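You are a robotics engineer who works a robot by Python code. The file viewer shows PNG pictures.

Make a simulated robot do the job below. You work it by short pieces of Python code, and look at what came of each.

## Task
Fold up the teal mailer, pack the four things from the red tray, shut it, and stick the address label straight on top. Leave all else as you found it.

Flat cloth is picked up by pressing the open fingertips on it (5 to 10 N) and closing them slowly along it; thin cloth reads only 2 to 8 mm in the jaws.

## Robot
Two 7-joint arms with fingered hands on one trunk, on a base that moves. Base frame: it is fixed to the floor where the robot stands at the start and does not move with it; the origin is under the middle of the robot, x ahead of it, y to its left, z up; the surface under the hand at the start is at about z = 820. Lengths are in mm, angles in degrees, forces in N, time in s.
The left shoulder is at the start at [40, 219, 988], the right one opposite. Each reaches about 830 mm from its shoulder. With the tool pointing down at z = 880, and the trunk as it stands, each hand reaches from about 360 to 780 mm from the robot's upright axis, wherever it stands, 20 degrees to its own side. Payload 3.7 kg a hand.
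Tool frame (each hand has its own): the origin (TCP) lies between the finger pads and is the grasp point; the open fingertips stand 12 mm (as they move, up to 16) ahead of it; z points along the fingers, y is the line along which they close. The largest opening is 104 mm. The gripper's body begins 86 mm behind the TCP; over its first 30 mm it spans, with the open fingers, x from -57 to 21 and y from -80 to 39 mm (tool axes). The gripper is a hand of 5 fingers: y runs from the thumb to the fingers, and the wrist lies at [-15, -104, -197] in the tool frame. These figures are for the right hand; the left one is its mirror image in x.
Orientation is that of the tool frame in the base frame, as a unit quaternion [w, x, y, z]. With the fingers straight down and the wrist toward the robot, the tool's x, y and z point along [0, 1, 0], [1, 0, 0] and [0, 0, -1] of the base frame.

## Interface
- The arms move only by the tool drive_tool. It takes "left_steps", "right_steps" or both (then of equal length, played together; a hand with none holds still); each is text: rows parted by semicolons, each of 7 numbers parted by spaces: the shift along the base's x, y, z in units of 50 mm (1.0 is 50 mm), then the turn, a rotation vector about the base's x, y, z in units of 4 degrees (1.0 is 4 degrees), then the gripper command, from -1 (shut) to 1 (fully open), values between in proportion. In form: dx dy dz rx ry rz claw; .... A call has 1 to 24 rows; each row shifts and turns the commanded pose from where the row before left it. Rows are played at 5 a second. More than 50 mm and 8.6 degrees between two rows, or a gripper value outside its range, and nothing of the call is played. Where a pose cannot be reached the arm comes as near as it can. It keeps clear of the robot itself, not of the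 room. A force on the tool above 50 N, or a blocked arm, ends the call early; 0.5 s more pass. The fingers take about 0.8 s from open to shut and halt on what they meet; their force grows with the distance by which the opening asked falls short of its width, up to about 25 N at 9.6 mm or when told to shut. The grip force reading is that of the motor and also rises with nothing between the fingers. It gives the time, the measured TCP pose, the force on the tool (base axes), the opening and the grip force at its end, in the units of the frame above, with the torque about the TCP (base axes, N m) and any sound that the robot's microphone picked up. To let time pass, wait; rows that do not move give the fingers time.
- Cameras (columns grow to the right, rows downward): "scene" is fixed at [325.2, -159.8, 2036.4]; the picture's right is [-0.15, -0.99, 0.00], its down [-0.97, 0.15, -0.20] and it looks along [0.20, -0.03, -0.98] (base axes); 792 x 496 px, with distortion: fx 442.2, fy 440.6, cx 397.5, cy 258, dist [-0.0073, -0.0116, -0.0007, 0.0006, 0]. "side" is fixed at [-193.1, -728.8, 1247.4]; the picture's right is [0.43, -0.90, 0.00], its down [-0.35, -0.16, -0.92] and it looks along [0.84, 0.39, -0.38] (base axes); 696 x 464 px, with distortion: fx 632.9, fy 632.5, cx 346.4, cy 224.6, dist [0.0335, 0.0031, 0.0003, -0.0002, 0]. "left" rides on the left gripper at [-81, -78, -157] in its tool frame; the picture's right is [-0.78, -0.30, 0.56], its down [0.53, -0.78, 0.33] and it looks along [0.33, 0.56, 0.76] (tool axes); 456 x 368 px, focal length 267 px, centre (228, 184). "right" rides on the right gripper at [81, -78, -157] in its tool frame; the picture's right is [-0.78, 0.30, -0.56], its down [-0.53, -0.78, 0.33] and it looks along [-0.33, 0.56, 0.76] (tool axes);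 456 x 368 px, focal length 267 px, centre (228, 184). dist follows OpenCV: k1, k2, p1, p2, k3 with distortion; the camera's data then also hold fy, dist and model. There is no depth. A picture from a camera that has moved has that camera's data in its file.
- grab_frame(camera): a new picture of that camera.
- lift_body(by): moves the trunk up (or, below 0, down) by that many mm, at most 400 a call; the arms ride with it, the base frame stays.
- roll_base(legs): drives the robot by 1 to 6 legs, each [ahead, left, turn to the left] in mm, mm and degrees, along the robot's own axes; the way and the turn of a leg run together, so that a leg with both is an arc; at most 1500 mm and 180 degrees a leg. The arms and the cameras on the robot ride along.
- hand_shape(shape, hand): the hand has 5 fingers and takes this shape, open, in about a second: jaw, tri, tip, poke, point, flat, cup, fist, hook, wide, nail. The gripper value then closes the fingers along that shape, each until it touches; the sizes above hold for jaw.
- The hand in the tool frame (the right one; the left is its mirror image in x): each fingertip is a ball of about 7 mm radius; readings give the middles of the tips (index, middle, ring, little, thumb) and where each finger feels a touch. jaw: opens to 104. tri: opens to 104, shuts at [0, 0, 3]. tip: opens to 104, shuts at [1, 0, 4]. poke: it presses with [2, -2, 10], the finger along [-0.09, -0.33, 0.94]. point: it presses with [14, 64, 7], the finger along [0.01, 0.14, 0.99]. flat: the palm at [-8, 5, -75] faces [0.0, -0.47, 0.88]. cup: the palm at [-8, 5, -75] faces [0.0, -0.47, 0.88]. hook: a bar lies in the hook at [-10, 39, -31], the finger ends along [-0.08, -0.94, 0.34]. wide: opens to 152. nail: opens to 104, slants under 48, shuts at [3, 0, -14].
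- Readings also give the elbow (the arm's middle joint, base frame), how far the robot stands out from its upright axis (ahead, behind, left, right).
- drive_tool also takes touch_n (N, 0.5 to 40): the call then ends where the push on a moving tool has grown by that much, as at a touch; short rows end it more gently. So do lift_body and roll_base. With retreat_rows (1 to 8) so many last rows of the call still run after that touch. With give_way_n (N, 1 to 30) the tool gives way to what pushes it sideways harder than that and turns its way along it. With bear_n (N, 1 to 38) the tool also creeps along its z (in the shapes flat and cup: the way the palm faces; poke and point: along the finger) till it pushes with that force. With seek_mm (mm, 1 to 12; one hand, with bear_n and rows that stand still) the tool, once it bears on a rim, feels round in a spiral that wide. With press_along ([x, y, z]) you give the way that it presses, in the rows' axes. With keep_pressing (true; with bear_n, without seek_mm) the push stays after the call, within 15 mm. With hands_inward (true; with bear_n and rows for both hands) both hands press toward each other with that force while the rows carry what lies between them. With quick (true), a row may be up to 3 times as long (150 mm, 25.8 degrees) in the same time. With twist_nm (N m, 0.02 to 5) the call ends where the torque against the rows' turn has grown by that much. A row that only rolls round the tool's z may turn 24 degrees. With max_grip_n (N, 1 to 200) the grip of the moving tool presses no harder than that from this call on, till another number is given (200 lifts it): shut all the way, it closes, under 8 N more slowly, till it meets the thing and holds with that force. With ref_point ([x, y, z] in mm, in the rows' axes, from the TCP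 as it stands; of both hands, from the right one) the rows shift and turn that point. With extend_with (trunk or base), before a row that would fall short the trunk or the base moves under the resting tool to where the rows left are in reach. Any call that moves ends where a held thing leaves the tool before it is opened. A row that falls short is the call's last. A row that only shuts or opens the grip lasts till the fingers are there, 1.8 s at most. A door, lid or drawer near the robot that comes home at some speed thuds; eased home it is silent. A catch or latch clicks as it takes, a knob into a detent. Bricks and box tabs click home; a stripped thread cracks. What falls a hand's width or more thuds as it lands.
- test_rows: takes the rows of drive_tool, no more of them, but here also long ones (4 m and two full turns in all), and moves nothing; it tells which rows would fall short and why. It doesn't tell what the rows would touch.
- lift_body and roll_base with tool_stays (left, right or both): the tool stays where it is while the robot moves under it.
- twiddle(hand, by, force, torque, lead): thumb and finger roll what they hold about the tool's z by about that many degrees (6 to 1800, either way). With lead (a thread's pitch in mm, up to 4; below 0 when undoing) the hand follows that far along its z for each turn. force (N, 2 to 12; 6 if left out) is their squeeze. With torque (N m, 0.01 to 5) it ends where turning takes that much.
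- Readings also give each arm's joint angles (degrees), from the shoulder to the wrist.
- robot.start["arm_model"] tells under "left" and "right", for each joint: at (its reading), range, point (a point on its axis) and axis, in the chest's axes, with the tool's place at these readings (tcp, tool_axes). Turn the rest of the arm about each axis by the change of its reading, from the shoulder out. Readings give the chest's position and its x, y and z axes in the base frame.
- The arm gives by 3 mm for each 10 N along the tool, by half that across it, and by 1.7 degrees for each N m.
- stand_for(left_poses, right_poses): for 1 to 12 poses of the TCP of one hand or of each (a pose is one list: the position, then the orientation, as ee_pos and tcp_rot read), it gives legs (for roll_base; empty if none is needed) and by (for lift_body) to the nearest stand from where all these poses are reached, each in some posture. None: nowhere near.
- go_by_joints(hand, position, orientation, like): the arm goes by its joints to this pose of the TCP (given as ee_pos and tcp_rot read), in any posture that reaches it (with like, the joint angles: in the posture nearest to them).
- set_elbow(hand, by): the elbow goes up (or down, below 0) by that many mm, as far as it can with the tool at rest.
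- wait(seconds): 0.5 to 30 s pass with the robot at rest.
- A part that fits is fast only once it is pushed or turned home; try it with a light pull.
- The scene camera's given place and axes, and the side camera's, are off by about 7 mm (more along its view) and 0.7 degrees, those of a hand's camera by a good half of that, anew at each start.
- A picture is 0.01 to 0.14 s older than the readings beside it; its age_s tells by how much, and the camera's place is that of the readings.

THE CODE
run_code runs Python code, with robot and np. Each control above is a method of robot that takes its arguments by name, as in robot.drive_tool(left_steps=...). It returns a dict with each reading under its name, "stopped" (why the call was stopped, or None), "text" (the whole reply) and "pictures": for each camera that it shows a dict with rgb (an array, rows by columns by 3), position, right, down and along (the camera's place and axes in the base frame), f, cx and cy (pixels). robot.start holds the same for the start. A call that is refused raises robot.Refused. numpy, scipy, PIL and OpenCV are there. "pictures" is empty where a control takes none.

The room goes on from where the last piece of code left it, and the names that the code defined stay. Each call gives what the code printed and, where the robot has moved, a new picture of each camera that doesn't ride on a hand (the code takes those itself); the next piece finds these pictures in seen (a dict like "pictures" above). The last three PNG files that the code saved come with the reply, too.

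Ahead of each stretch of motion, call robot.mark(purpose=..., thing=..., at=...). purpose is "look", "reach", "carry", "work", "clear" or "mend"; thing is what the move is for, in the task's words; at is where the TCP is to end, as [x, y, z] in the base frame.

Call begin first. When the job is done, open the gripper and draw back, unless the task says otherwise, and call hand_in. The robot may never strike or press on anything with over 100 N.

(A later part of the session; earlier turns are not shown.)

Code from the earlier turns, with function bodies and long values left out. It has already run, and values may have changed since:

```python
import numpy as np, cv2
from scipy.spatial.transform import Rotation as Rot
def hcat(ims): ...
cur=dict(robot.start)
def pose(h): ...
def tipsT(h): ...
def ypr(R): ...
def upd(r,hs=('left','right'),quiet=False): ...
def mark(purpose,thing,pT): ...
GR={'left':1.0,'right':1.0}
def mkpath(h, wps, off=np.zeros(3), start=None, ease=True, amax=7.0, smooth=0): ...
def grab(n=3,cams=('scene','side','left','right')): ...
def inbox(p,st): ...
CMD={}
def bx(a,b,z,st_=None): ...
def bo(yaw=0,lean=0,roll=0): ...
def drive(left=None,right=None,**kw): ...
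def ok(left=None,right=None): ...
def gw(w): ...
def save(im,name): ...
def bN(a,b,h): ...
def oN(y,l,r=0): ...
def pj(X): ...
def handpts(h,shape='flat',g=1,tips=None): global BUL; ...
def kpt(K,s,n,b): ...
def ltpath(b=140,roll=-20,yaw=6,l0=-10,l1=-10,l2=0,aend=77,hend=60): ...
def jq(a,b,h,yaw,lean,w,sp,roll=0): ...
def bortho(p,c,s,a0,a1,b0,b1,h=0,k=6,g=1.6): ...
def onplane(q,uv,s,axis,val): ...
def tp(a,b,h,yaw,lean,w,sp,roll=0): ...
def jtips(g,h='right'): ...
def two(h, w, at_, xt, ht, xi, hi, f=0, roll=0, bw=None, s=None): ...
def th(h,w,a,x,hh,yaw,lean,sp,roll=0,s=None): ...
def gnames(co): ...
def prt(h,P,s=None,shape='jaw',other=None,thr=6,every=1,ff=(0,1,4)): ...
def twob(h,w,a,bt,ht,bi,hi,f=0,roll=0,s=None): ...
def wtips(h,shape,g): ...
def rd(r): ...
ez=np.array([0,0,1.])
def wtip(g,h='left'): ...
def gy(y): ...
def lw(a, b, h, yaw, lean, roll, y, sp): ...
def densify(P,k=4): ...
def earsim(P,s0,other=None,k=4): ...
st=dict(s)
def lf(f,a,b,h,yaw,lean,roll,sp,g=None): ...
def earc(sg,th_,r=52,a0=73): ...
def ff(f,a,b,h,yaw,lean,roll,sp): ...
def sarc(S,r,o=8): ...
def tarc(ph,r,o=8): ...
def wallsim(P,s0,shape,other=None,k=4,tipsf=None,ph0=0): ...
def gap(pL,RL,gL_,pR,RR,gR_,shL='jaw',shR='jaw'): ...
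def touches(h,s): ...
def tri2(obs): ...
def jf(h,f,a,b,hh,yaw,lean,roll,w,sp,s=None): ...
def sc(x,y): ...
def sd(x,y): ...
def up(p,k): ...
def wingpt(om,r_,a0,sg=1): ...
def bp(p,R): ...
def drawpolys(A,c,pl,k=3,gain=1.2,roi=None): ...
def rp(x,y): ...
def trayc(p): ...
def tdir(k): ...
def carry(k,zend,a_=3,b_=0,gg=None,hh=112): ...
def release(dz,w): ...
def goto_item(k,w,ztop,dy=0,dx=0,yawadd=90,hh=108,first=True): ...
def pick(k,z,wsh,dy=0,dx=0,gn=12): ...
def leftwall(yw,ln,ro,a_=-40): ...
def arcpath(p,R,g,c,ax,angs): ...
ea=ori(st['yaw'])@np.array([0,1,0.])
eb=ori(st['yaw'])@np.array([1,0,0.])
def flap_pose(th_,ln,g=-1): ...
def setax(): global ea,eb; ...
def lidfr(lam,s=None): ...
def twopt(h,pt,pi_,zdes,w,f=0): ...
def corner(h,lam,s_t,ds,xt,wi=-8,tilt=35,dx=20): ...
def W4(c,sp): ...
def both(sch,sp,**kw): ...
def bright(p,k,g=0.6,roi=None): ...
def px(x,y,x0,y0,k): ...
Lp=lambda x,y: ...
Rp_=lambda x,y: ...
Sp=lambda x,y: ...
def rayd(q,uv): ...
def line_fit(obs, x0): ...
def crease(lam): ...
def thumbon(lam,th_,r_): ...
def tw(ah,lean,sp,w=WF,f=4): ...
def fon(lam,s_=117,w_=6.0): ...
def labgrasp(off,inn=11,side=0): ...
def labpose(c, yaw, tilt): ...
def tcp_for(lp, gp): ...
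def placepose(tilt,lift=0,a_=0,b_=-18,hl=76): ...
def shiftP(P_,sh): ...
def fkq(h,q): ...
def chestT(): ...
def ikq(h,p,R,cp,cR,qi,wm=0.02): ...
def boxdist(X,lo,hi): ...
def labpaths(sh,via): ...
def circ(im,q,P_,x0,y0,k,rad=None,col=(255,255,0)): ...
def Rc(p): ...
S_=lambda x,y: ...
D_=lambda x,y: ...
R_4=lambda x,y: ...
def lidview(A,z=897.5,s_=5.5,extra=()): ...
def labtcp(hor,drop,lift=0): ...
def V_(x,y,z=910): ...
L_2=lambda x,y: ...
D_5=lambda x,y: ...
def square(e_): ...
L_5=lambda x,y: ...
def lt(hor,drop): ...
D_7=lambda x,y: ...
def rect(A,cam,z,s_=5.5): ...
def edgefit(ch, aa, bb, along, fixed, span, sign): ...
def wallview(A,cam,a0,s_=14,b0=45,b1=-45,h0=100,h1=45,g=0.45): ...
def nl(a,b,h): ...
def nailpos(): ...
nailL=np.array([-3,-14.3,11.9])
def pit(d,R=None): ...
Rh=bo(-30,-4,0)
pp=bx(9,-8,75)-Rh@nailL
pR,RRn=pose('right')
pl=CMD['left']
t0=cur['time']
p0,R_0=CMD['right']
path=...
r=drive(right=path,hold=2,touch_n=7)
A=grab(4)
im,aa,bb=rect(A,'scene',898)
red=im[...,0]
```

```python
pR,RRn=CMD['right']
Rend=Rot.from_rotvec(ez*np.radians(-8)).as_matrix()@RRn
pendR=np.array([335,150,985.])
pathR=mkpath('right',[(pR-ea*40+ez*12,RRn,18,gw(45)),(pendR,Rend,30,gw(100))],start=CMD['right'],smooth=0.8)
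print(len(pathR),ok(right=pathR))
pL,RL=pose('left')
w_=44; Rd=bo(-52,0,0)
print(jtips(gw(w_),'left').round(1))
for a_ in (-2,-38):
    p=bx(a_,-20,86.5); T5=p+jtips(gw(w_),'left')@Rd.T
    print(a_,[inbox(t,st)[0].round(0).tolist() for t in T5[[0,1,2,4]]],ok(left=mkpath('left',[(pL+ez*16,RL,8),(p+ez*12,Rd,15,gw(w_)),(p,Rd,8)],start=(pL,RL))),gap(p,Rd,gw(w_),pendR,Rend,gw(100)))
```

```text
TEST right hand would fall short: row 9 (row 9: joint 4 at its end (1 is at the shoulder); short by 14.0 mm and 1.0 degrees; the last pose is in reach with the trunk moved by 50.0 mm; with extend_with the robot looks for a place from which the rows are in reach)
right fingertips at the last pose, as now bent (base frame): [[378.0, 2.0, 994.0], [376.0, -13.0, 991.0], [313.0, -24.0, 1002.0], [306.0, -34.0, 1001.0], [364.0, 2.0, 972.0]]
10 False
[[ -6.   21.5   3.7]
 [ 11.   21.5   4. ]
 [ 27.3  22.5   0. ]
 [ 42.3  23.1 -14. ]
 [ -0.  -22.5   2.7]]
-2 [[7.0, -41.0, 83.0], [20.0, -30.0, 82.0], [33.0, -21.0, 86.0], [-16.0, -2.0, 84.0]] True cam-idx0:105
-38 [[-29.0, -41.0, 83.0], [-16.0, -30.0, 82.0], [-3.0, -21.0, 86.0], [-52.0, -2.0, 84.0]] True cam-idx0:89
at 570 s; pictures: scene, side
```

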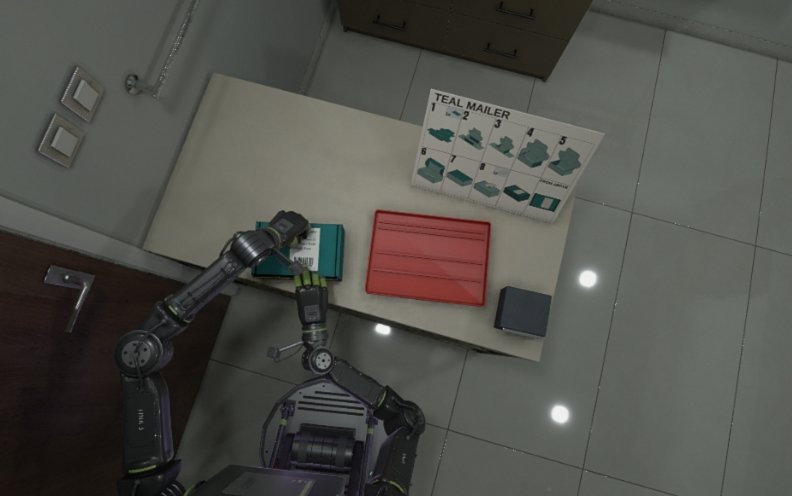

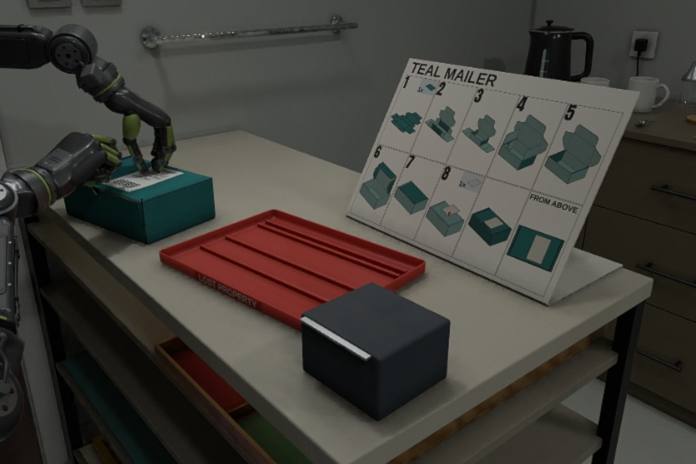

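```python
pendR=np.array([385,105,980.]); Rend=Rot.from_rotvec(ez*np.radians(-12)).as_matrix()@RRn
pathR=mkpath('right',[(pR-ea*36+ez*14-eb*6,RRn,20,gw(45)),(pendR,Rend,32,gw(105))],start=CMD['right'],smooth=0.8)
w_=36; Rd=bo(-52,2,0)
d1=bx(-2,-20,86.5); d2=bx(-39,-20,85.0)
pathL=mkpath('left',[(pL+ez*18,RL,7),(d1+ez*19,Rd,12,gw(w_)),(d1+ez*12,Rd,8)],start=(pL,RL),smooth=0.3)
pathL=[pathL[0]]*3+pathL
good=ok(left=pathL,right=pathR); print(len(pathL),len(pathR),good)
for i in range(0,max(len(pathL),len(pathR)),2):
    l=pathL[min(i,len(pathL)-1)]; q_=pathR[min(i,len(pathR)-1)]; print(gap(*l,*q_),end=' ')
print(gap(d2,Rd,gw(w_),pendR,Rend,gw(105)))
if good:
    mark('work','address label',d1)
    r=drive(left=pathL,right=pathR); rd(r); print(inbox(pose('left')[0],st)[0])
    pl=pose('left')
    r=drive(left=[(pl[0],pl[1],GR['left'])]*2,hold=6,bear_n=10,press_along=[0,0,-1]); rd(r); print(inbox(pose('left')[0],st)[0],r.get('left_mean force'))
```

```text
12 9 True
thumb3-idx0:54 cam-mid4:55 cam-mid3:66 cam-idx0:99 cam-idx0:136 cam-idx0:149 cam-idx2:139
t=572.3  {"left joints allow a turn about the tool's z of": [40.0, -120.0], "right joints allow a turn about the tool's z of": [50.0, -50.0]}
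  l p [526.  287.  912.4] ypr [-38.    1.4   0.5] F [0.1 0.7 0.2] w 21.3 g 0.1 elb [ 191.  512. 1104.] q [94, 21, -92, 65, 97, -52, -6]
  r p [385.8 104.6 980.2] ypr [-6.8 56.7 22.1] F [ 0.9 -0.3  0.3] w 92.7 g 0.1 elb [ 117. -190.  820.] q [19, 29, -42, 143, 144, 71, -117]
left F(T) [0.1 0.7 0.2] tq [0.01, -0.01, -0.03] tips [[-5.9, 17.4, 4.0], [11.5, 18.1, 4.3], [28.2, 17.5, 0.3], [43.2, 20.2, -11.9], [0.0, -17.6, 3.2]] touch None
right F(T) [ 0.9 -0.3  0.3] tq [0.0, 0.01, 0.0] tips [[9.6, 53.1, 5.4], [-7.8, 51.2, 3.7], [-25.3, -5.9, -54.8], [-36.5, -8.4, -61.2], [0.3, -52.6, 2.2]] touch None
[] None
[ -4.8 -21.9  90.4]
t=574.0  {'left_mean force': [-0.28, 1.1, 7.53], 'left_touch': [None, None, None, None, [-3.4, -21.2, 11.6]], 'right_mean force': [-0.3, 0.15, 0.12], "left joints allow a turn about the tool's z of": [40.0, -120.0]}
  l p [526.8 288.6 908.9] ypr [-37.9   1.4   0.3] F [-1.5  0.7 11. ] w 20.6 g 0.0 elb [ 195.  509. 1101.] q [93, 21, -92, 64, 97, -52, -6]
left F(T) [-1.5  0.7 11. ] tq [0.18, 0.14, 0.0] tips [[-5.9, 17.4, 4.0], [11.5, 18.1, 4.3], [28.2, 17.5, 0.3], [43.2, 20.2, -11.9], [0.0, -17.6, 3.2]] touch [None, None, None, None, [-3.4, -21.2, 11.6]]
right F(T) [ 0.4 -0.4 -0.2] tq [0.01, -0.01, 0.03] tips [[9.6, 53.1, 5.4], [-7.8, 51.2, 3.7], [-25.3, -5.9, -54.8], [-36.5, -8.4, -61.2], [0.3, -52.6, 2.2]] touch None
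[] None
[ -3.6 -20.6  86.9] [-0.28, 1.1, 7.53]
at 574 s; pictures: scene, side
```

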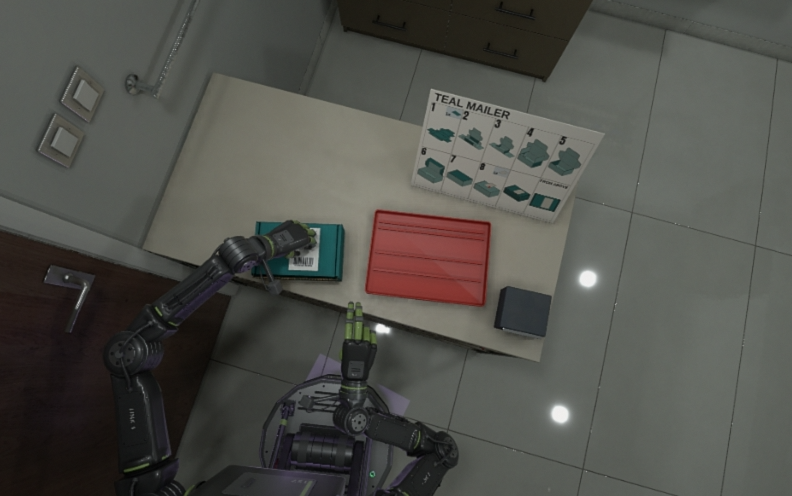

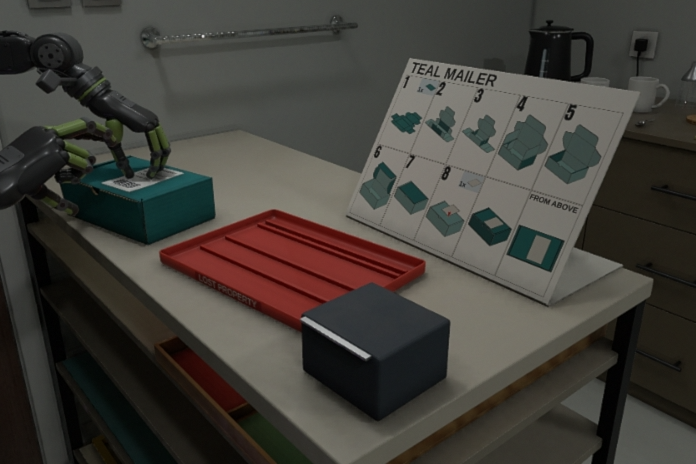

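```python
pL,RL=pose('left'); Rd2=Rot.from_rotvec(RL[:,0]*np.radians(3.0)).as_matrix()@RL
if ypr(Rd2)[1]>ypr(RL)[1]: Rd2=Rot.from_rotvec(RL[:,0]*np.radians(-3.0)).as_matrix()@RL
print(ypr(Rd2))
d2=bx(-31,-20.6,86.9)
pathL=mkpath('left',[(pL+ez*17,RL,7),(d2+ez*16,Rd2,12),(d2+ez*10,Rd2,7)],start=(pL,RL),smooth=0.3)
print(len(pathL),ok(left=pathL))
mark('work','address label',d2)
r=drive(left=pathL); print(inbox(pose('left')[0],st)[0],r.get('left_touch'))
pl=pose('left')
r=drive(left=[(pl[0],pl[1],GR['left'])]*2,hold=7,bear_n=11,press_along=[0,0,-1]); rd(r); print(inbox(pose('left')[0],st)[0],r.get('left_mean force'))
pL,RL=pose('left')
for t in (r.get('left_touch') or []):
    if t is not None: print(inbox(pL+RL@np.array(t),st)[0])
```

```text
[-37.8  -1.6   0.3]
8 True
t=575.8  {"left joints allow a turn about the tool's z of": [50.0, -120.0]}
  l p [500.7 282.5 912.3] ypr [-37.7  -1.5   0. ] F [-0.6  0.7  0.4] w 21.1 g 0.0 elb [ 185.  518. 1109.] q [95, 23, -93, 71, 94, -55, 0]
[-30.5 -20.2  90.3] None
t=577.9  {'left_mean force': [-0.08, 0.24, 8.32], 'left_touch': [[-8.6, 17.0, 11.6], [12.3, 14.2, 10.9], None, None, None], 'right_mean force': [-0.08, 0.06, 0.16], "left joints allow a turn about the tool's z of": [50.0, -120.0]}
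  l p [501.9 281.5 907.9] ypr [-37.9  -0.6   0.1] F [-1.4  0.7 10.7] w 20.4 g 0.1 elb [ 187.  522. 1104.] q [94, 23, -93, 71, 94, -54, 0]
left F(T) [-1.4  0.7 10.7] tq [-0.17, -0.06, -0.03] tips [[-5.8, 16.3, 3.8], [10.4, 16.8, 3.3], [28.2, 17.5, 0.3], [43.2, 20.2, -11.9], [-0.5, -17.9, 2.7]] touch [[-8.6, 17.0, 11.6], [12.3, 14.2, 10.9], None, None, None]
right F(T) [-1.3 -0.5  0.4] tq [0.0, 0.02, 0.0] tips [[9.6, 53.1, 5.4], [-7.8, 51.2, 3.7], [-25.3, -5.9, -54.8], [-36.5, -8.4, -61.2], [0.3, -52.6, 2.2]] touch None
[] None
[-29.5 -21.4  85.9] [-0.08, 0.24, 8.32]
[-25.9 -40.   74.1]
[-11.1 -24.9  74.9]
at 578 s; pictures: scene, side
```

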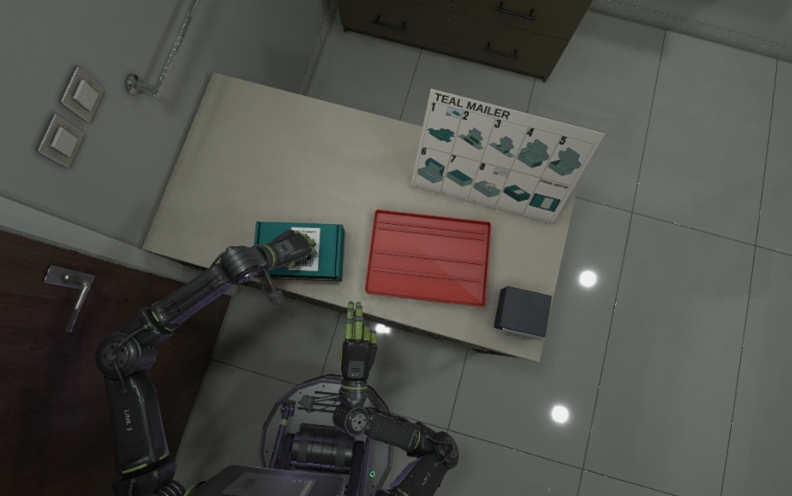

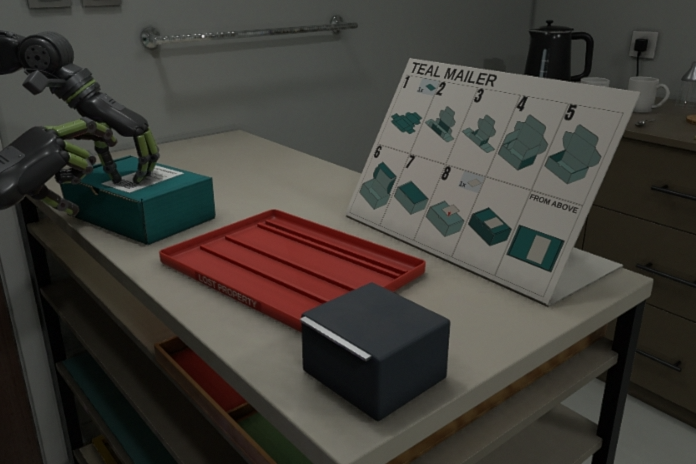

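```python
pL,RL=pose('left'); Rk=Rot.from_rotvec(RL[:,0]*np.radians(3.5)).as_matrix()@RL
if ypr(Rk)[1]<ypr(RL)[1]: Rk=Rot.from_rotvec(RL[:,0]*np.radians(-3.5)).as_matrix()@RL
offK=np.array([0,0,11.5])
path=mkpath('left',[(pL+RL@offK,Rk,5)],off=offK,start=(pL,RL),amax=1.2,ease=False)
mark('work','address label',pL)
r=drive(left=path,hold=3,bear_n=10,press_along=[0,0,-1]); rd(r)
pL,RL=pose('left')
for t in (r.get('left_touch') or []):
    if t is not None: print(inbox(pL+RL@np.array(t),st)[0])
Rf=bo(-35,6,0); pf=bx(-35,105,200)
pathL=mkpath('left',[(pL+ez*28,RL,10),(pL+ez*70+eb*25,RL,24,gw(60)),(pf,Rf,30,gw(105))],start=(pL,RL),smooth=0.6)
print(len(pathL),ok(left=pathL),pf)
```

```text
t=579.6  {'left_mean force': [-1.16, 1.41, 9.88], 'left_touch': [None, None, None, None, [-4.8, -19.1, 12.4]], 'right_mean force': [-0.04, 0.11, -0.28], "left joints allow a turn about the tool's z of": [50.0, -130.0]}
  l p [498.8 284.1 907.2] ypr [-38.    1.9   0.1] F [-3.7  1.4  9.1] w 20.4 g 0.0 elb [ 181.  530. 1103.] q [94, 26, -92, 74, 92, -51, 1]
left F(T) [-3.7  1.4  9.1] tq [0.16, 0.11, 0.01] tips [[-5.8, 14.2, 3.0], [10.7, 15.8, 3.1], [28.2, 17.5, 0.3], [43.2, 20.2, -11.9], [-1.2, -15.9, 1.6]] touch [None, None, None, None, [-4.8, -19.1, 12.4]]
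right F(T) [ 0.1 -0.5 -0.4] tq [0.01, -0.01, -0.01] tips [[9.6, 53.1, 5.4], [-7.8, 51.2, 3.7], [-25.3, -5.9, -54.8], [-36.5, -8.4, -61.2], [0.3, -52.6, 2.2]] touch None
[] None
[-47.1  -6.3  72.2]
11 True [ 465.9  402.8 1022. ]
at 580 s; pictures: scene, side
```

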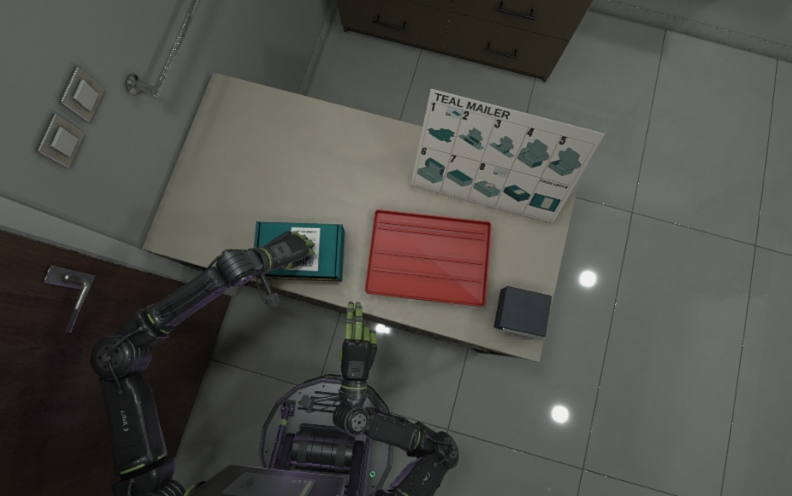

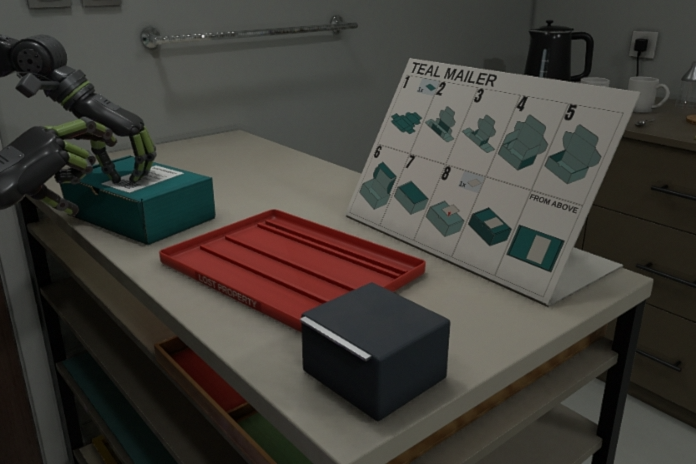

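```python
mark('clear','teal mailer',pf)
r=drive(left=pathL); rd(r)
r=robot.wait(seconds=2); upd(r,quiet=True)
A=grab(8)
im,aa,bb=rect(A,'scene',898); red=im[...,0]; g=im[...,1]
print('lid far',edgefit(red,aa,bb,'b',70.5,(-95,60),1),'label far',edgefit(red,aa,bb,'b',57,(-54,14),-1),'near',edgefit(red,aa,bb,'b',-58,(-54,14),1))
print('label left',edgefit(red,aa,bb,'a',19,(-52,52),-1),'right',edgefit(red,aa,bb,'a',-59,(-52,52),1),'lid right',edgefit(g,aa,bb,'a',-103,(-55,60),1),'lid near',edgefit(g,aa,bb,'b',-71,(-95,60),1))
save(lidview(A,z=898),'a.png')
save(hcat([bright(A['left'],2,0.6),bright(A['right'],2,0.55)]),'b.png')
save(bright(A['side'],9,0.6,roi=(50,130,240,260)),'c.png')
```

```text
t=582.1  {"left joints allow a turn about the tool's z of": [80.0, -140.0]}
  l p [ 467.7  400.8 1014.5] ypr [-20.6   5.9  -0.2] F [-0.  -0.2 -0.2] w 92.1 g 0.1 elb [ 107.  609. 1144.] q [104, 44, -90, 87, 89, -59, 16]
left F(T) [-0.  -0.2 -0.2] tq [0.02, -0.06, 0.01] tips [[-5.3, 52.3, 3.1], [11.3, 52.1, 4.3], [27.7, 53.1, 1.4], [43.7, 51.8, -15.3], [0.0, -53.1, 2.4]] touch None
right F(T) [ 0.7 -0.   1. ] tq [-0.03, -0.01, -0.03] tips [[9.6, 53.1, 5.4], [-7.8, 51.2, 3.7], [-25.3, -5.9, -54.8], [-36.5, -8.4, -61.2], [0.3, -52.6, 2.2]] touch None
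[] None
lid far (70.5, -0.74, 0.41) label far (57.7, -0.68, 0.33) near (-58.1, -1.19, 0.33)
label left (18.2, 0.41, 0.22) right (-58.9, 0.01, 0.3) lid right (-103.0, -0.07, 0.33) lid near (-71.9, -0.48, 0.29)
at 584 s; pictures: scene, side, a.png, b.png, c.png
```

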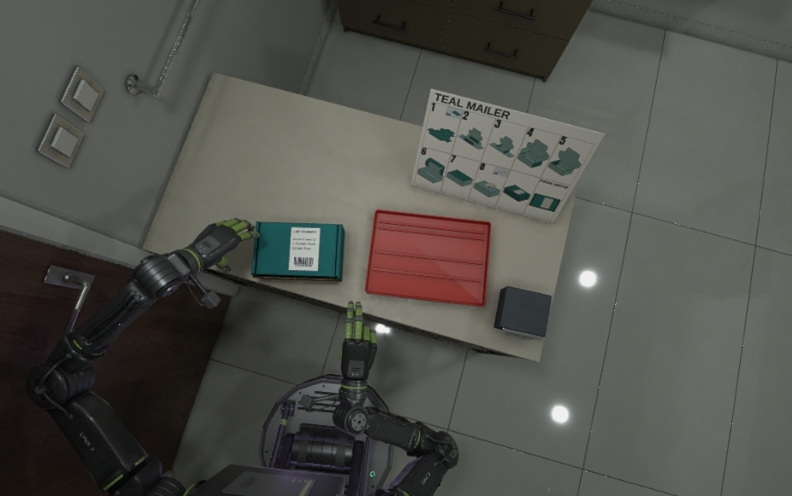

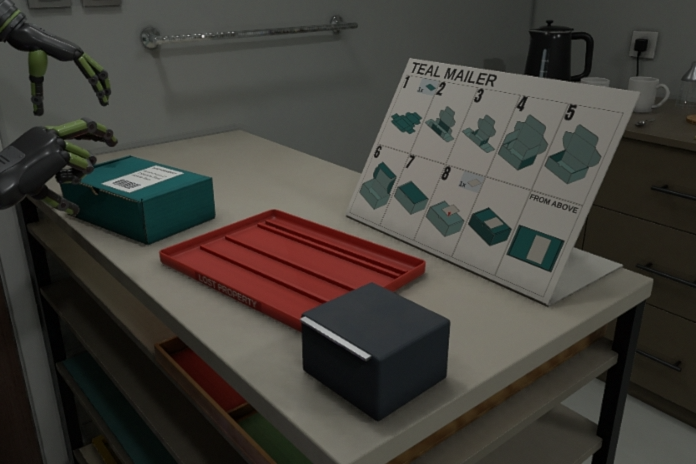

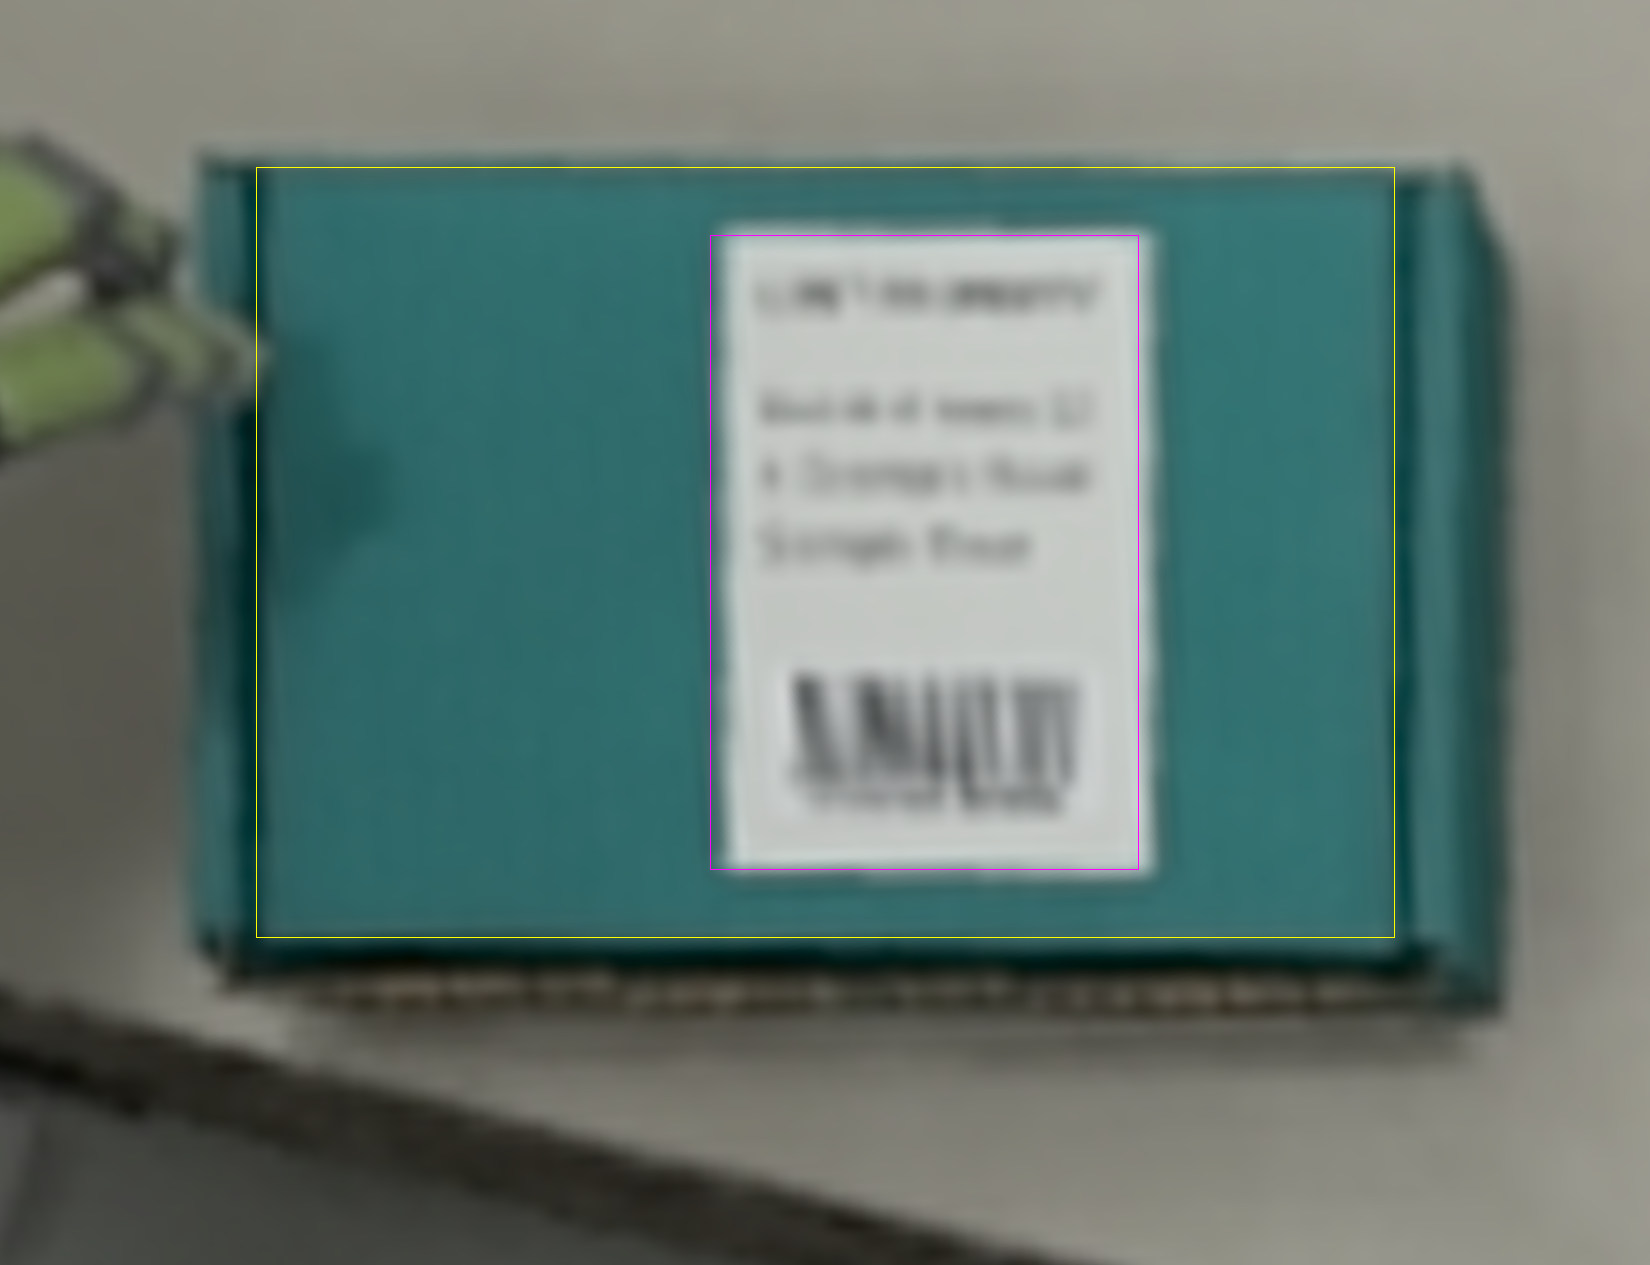

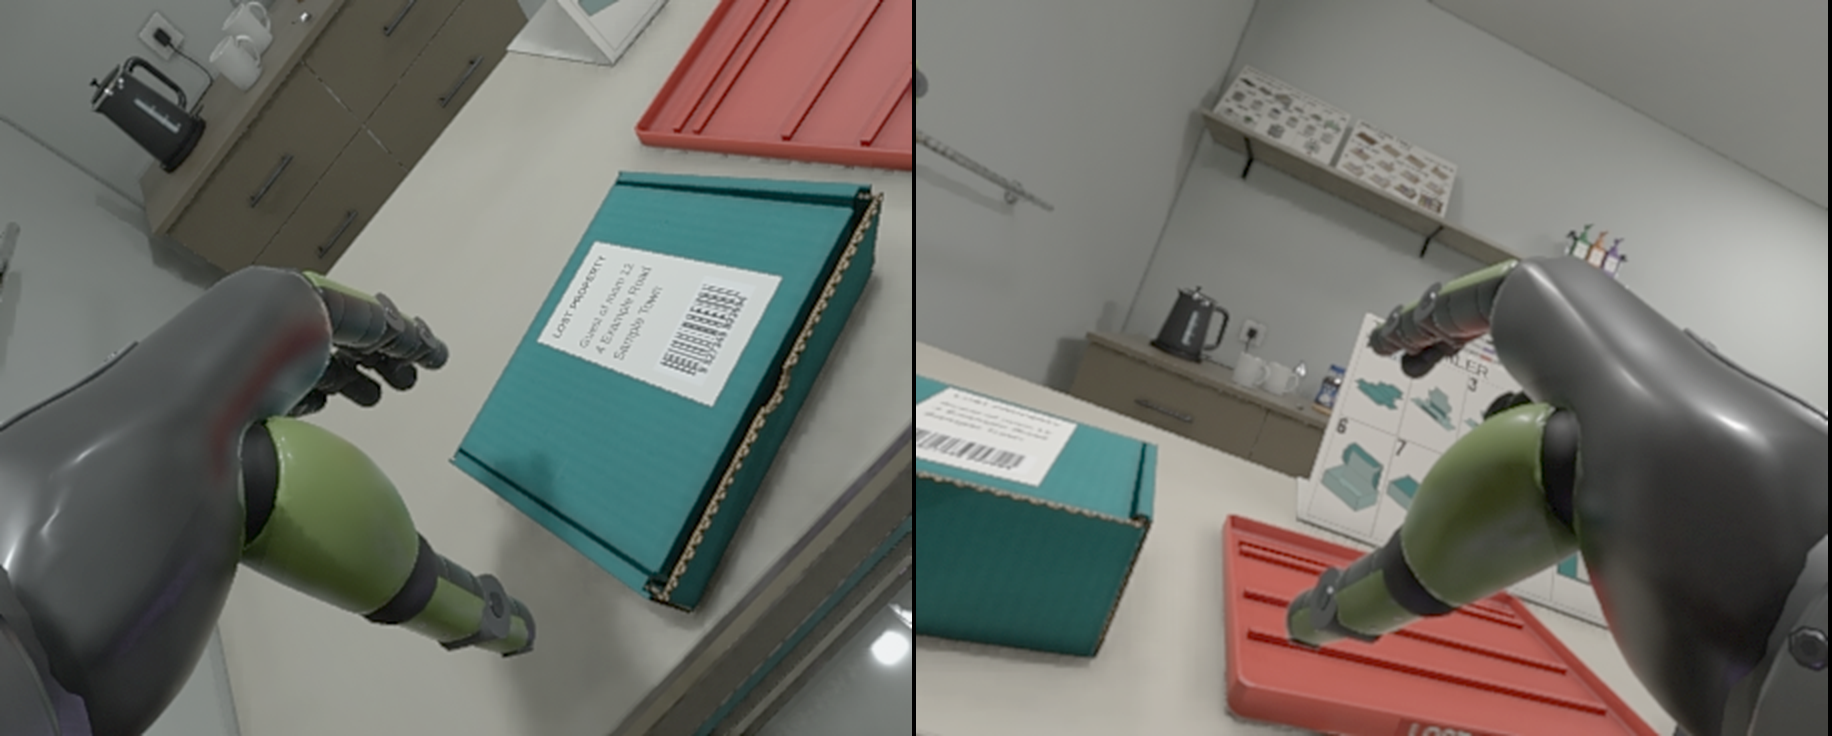

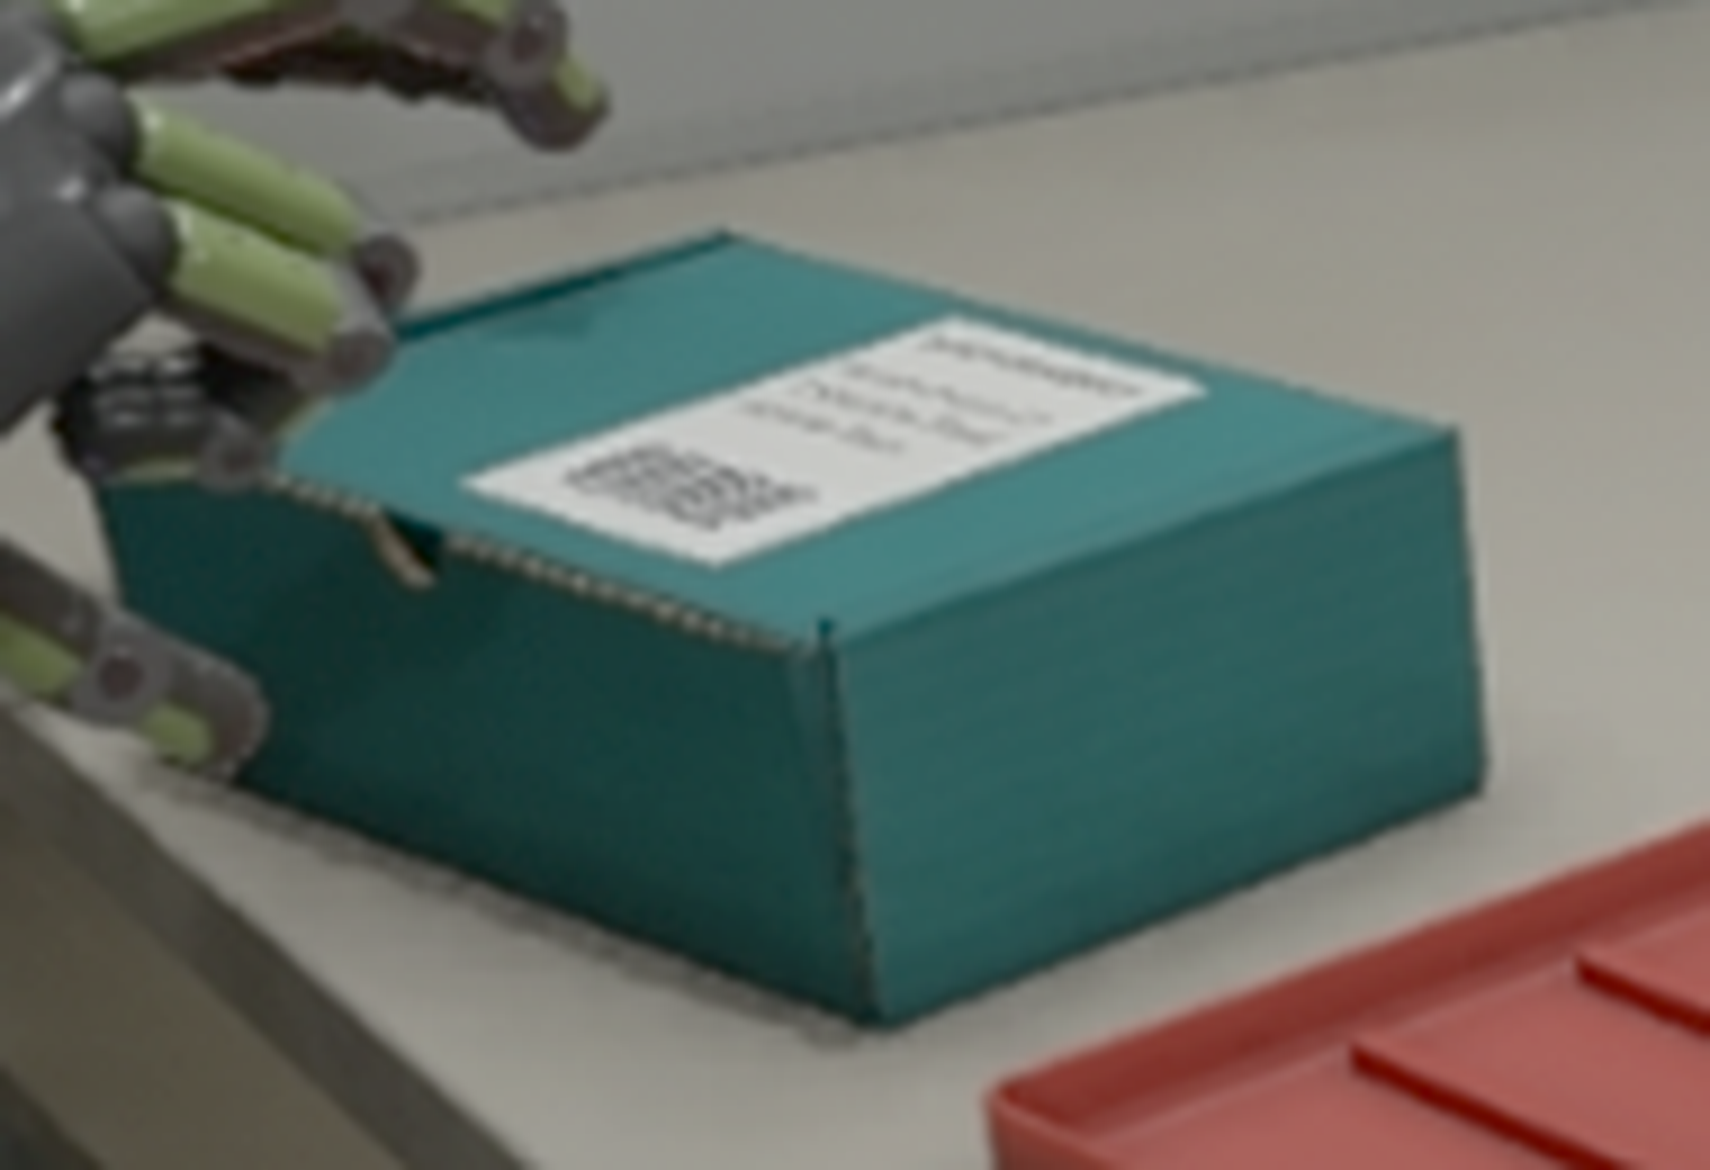

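```python
S=robot.start['pictures']
def pair(c):
    a=np.clip(S[c]['rgb'],0,255).astype(np.float32); b=np.clip(A[c]['rgb'],0,255).astype(np.float32)
    b2=b*(a.mean()/b.mean()); d=np.clip(np.abs(a-b2).mean(2)*5,0,255)
    return np.concatenate([a,b,np.repeat(d[...,None],3,2)],1).astype(np.uint8)
save(pair('scene'),'a.png'); save(pair('side'),'b.png')
print([inbox(t,st)[0].round(0).tolist() for t in tipsT('left')]); print([inbox(t,st)[0].round(0).tolist() for t in tipsT('right')])
```

```text
[[6.0, 69.0, 195.0], [16.0, 82.0, 193.0], [26.0, 95.0, 196.0], [32.0, 109.0, 214.0], [-77.0, 133.0, 185.0]]
[[-154.0, -163.0, 200.0], [-157.0, -180.0, 195.0], [-238.0, -191.0, 174.0], [-245.0, -202.0, 173.0], [-212.0, -152.0, 111.0]]
at 584 s; pictures: a.png, b.png
```

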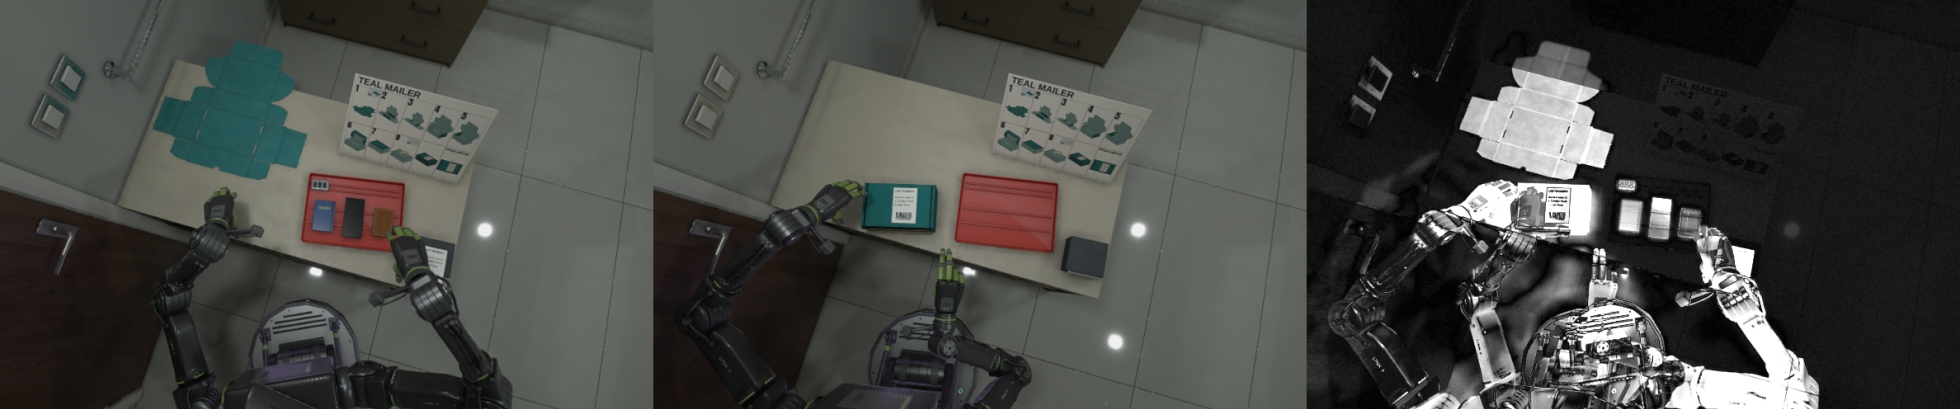

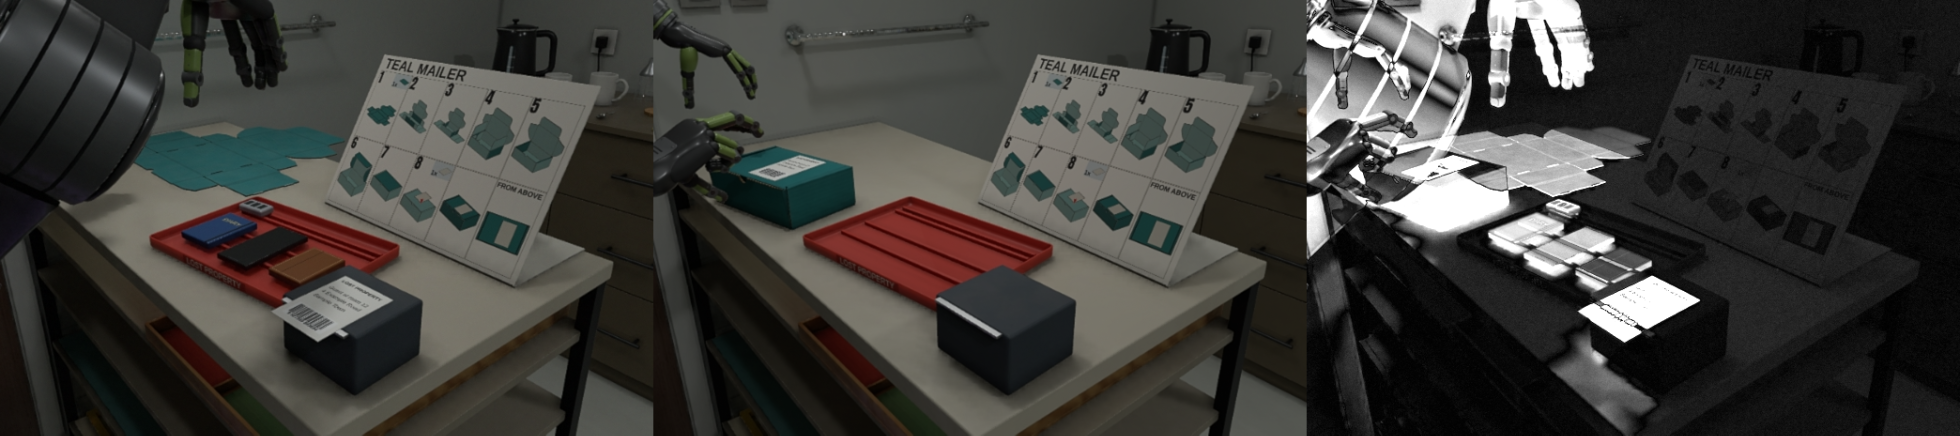

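Request:
hand_in()

```text
Handed in.
```

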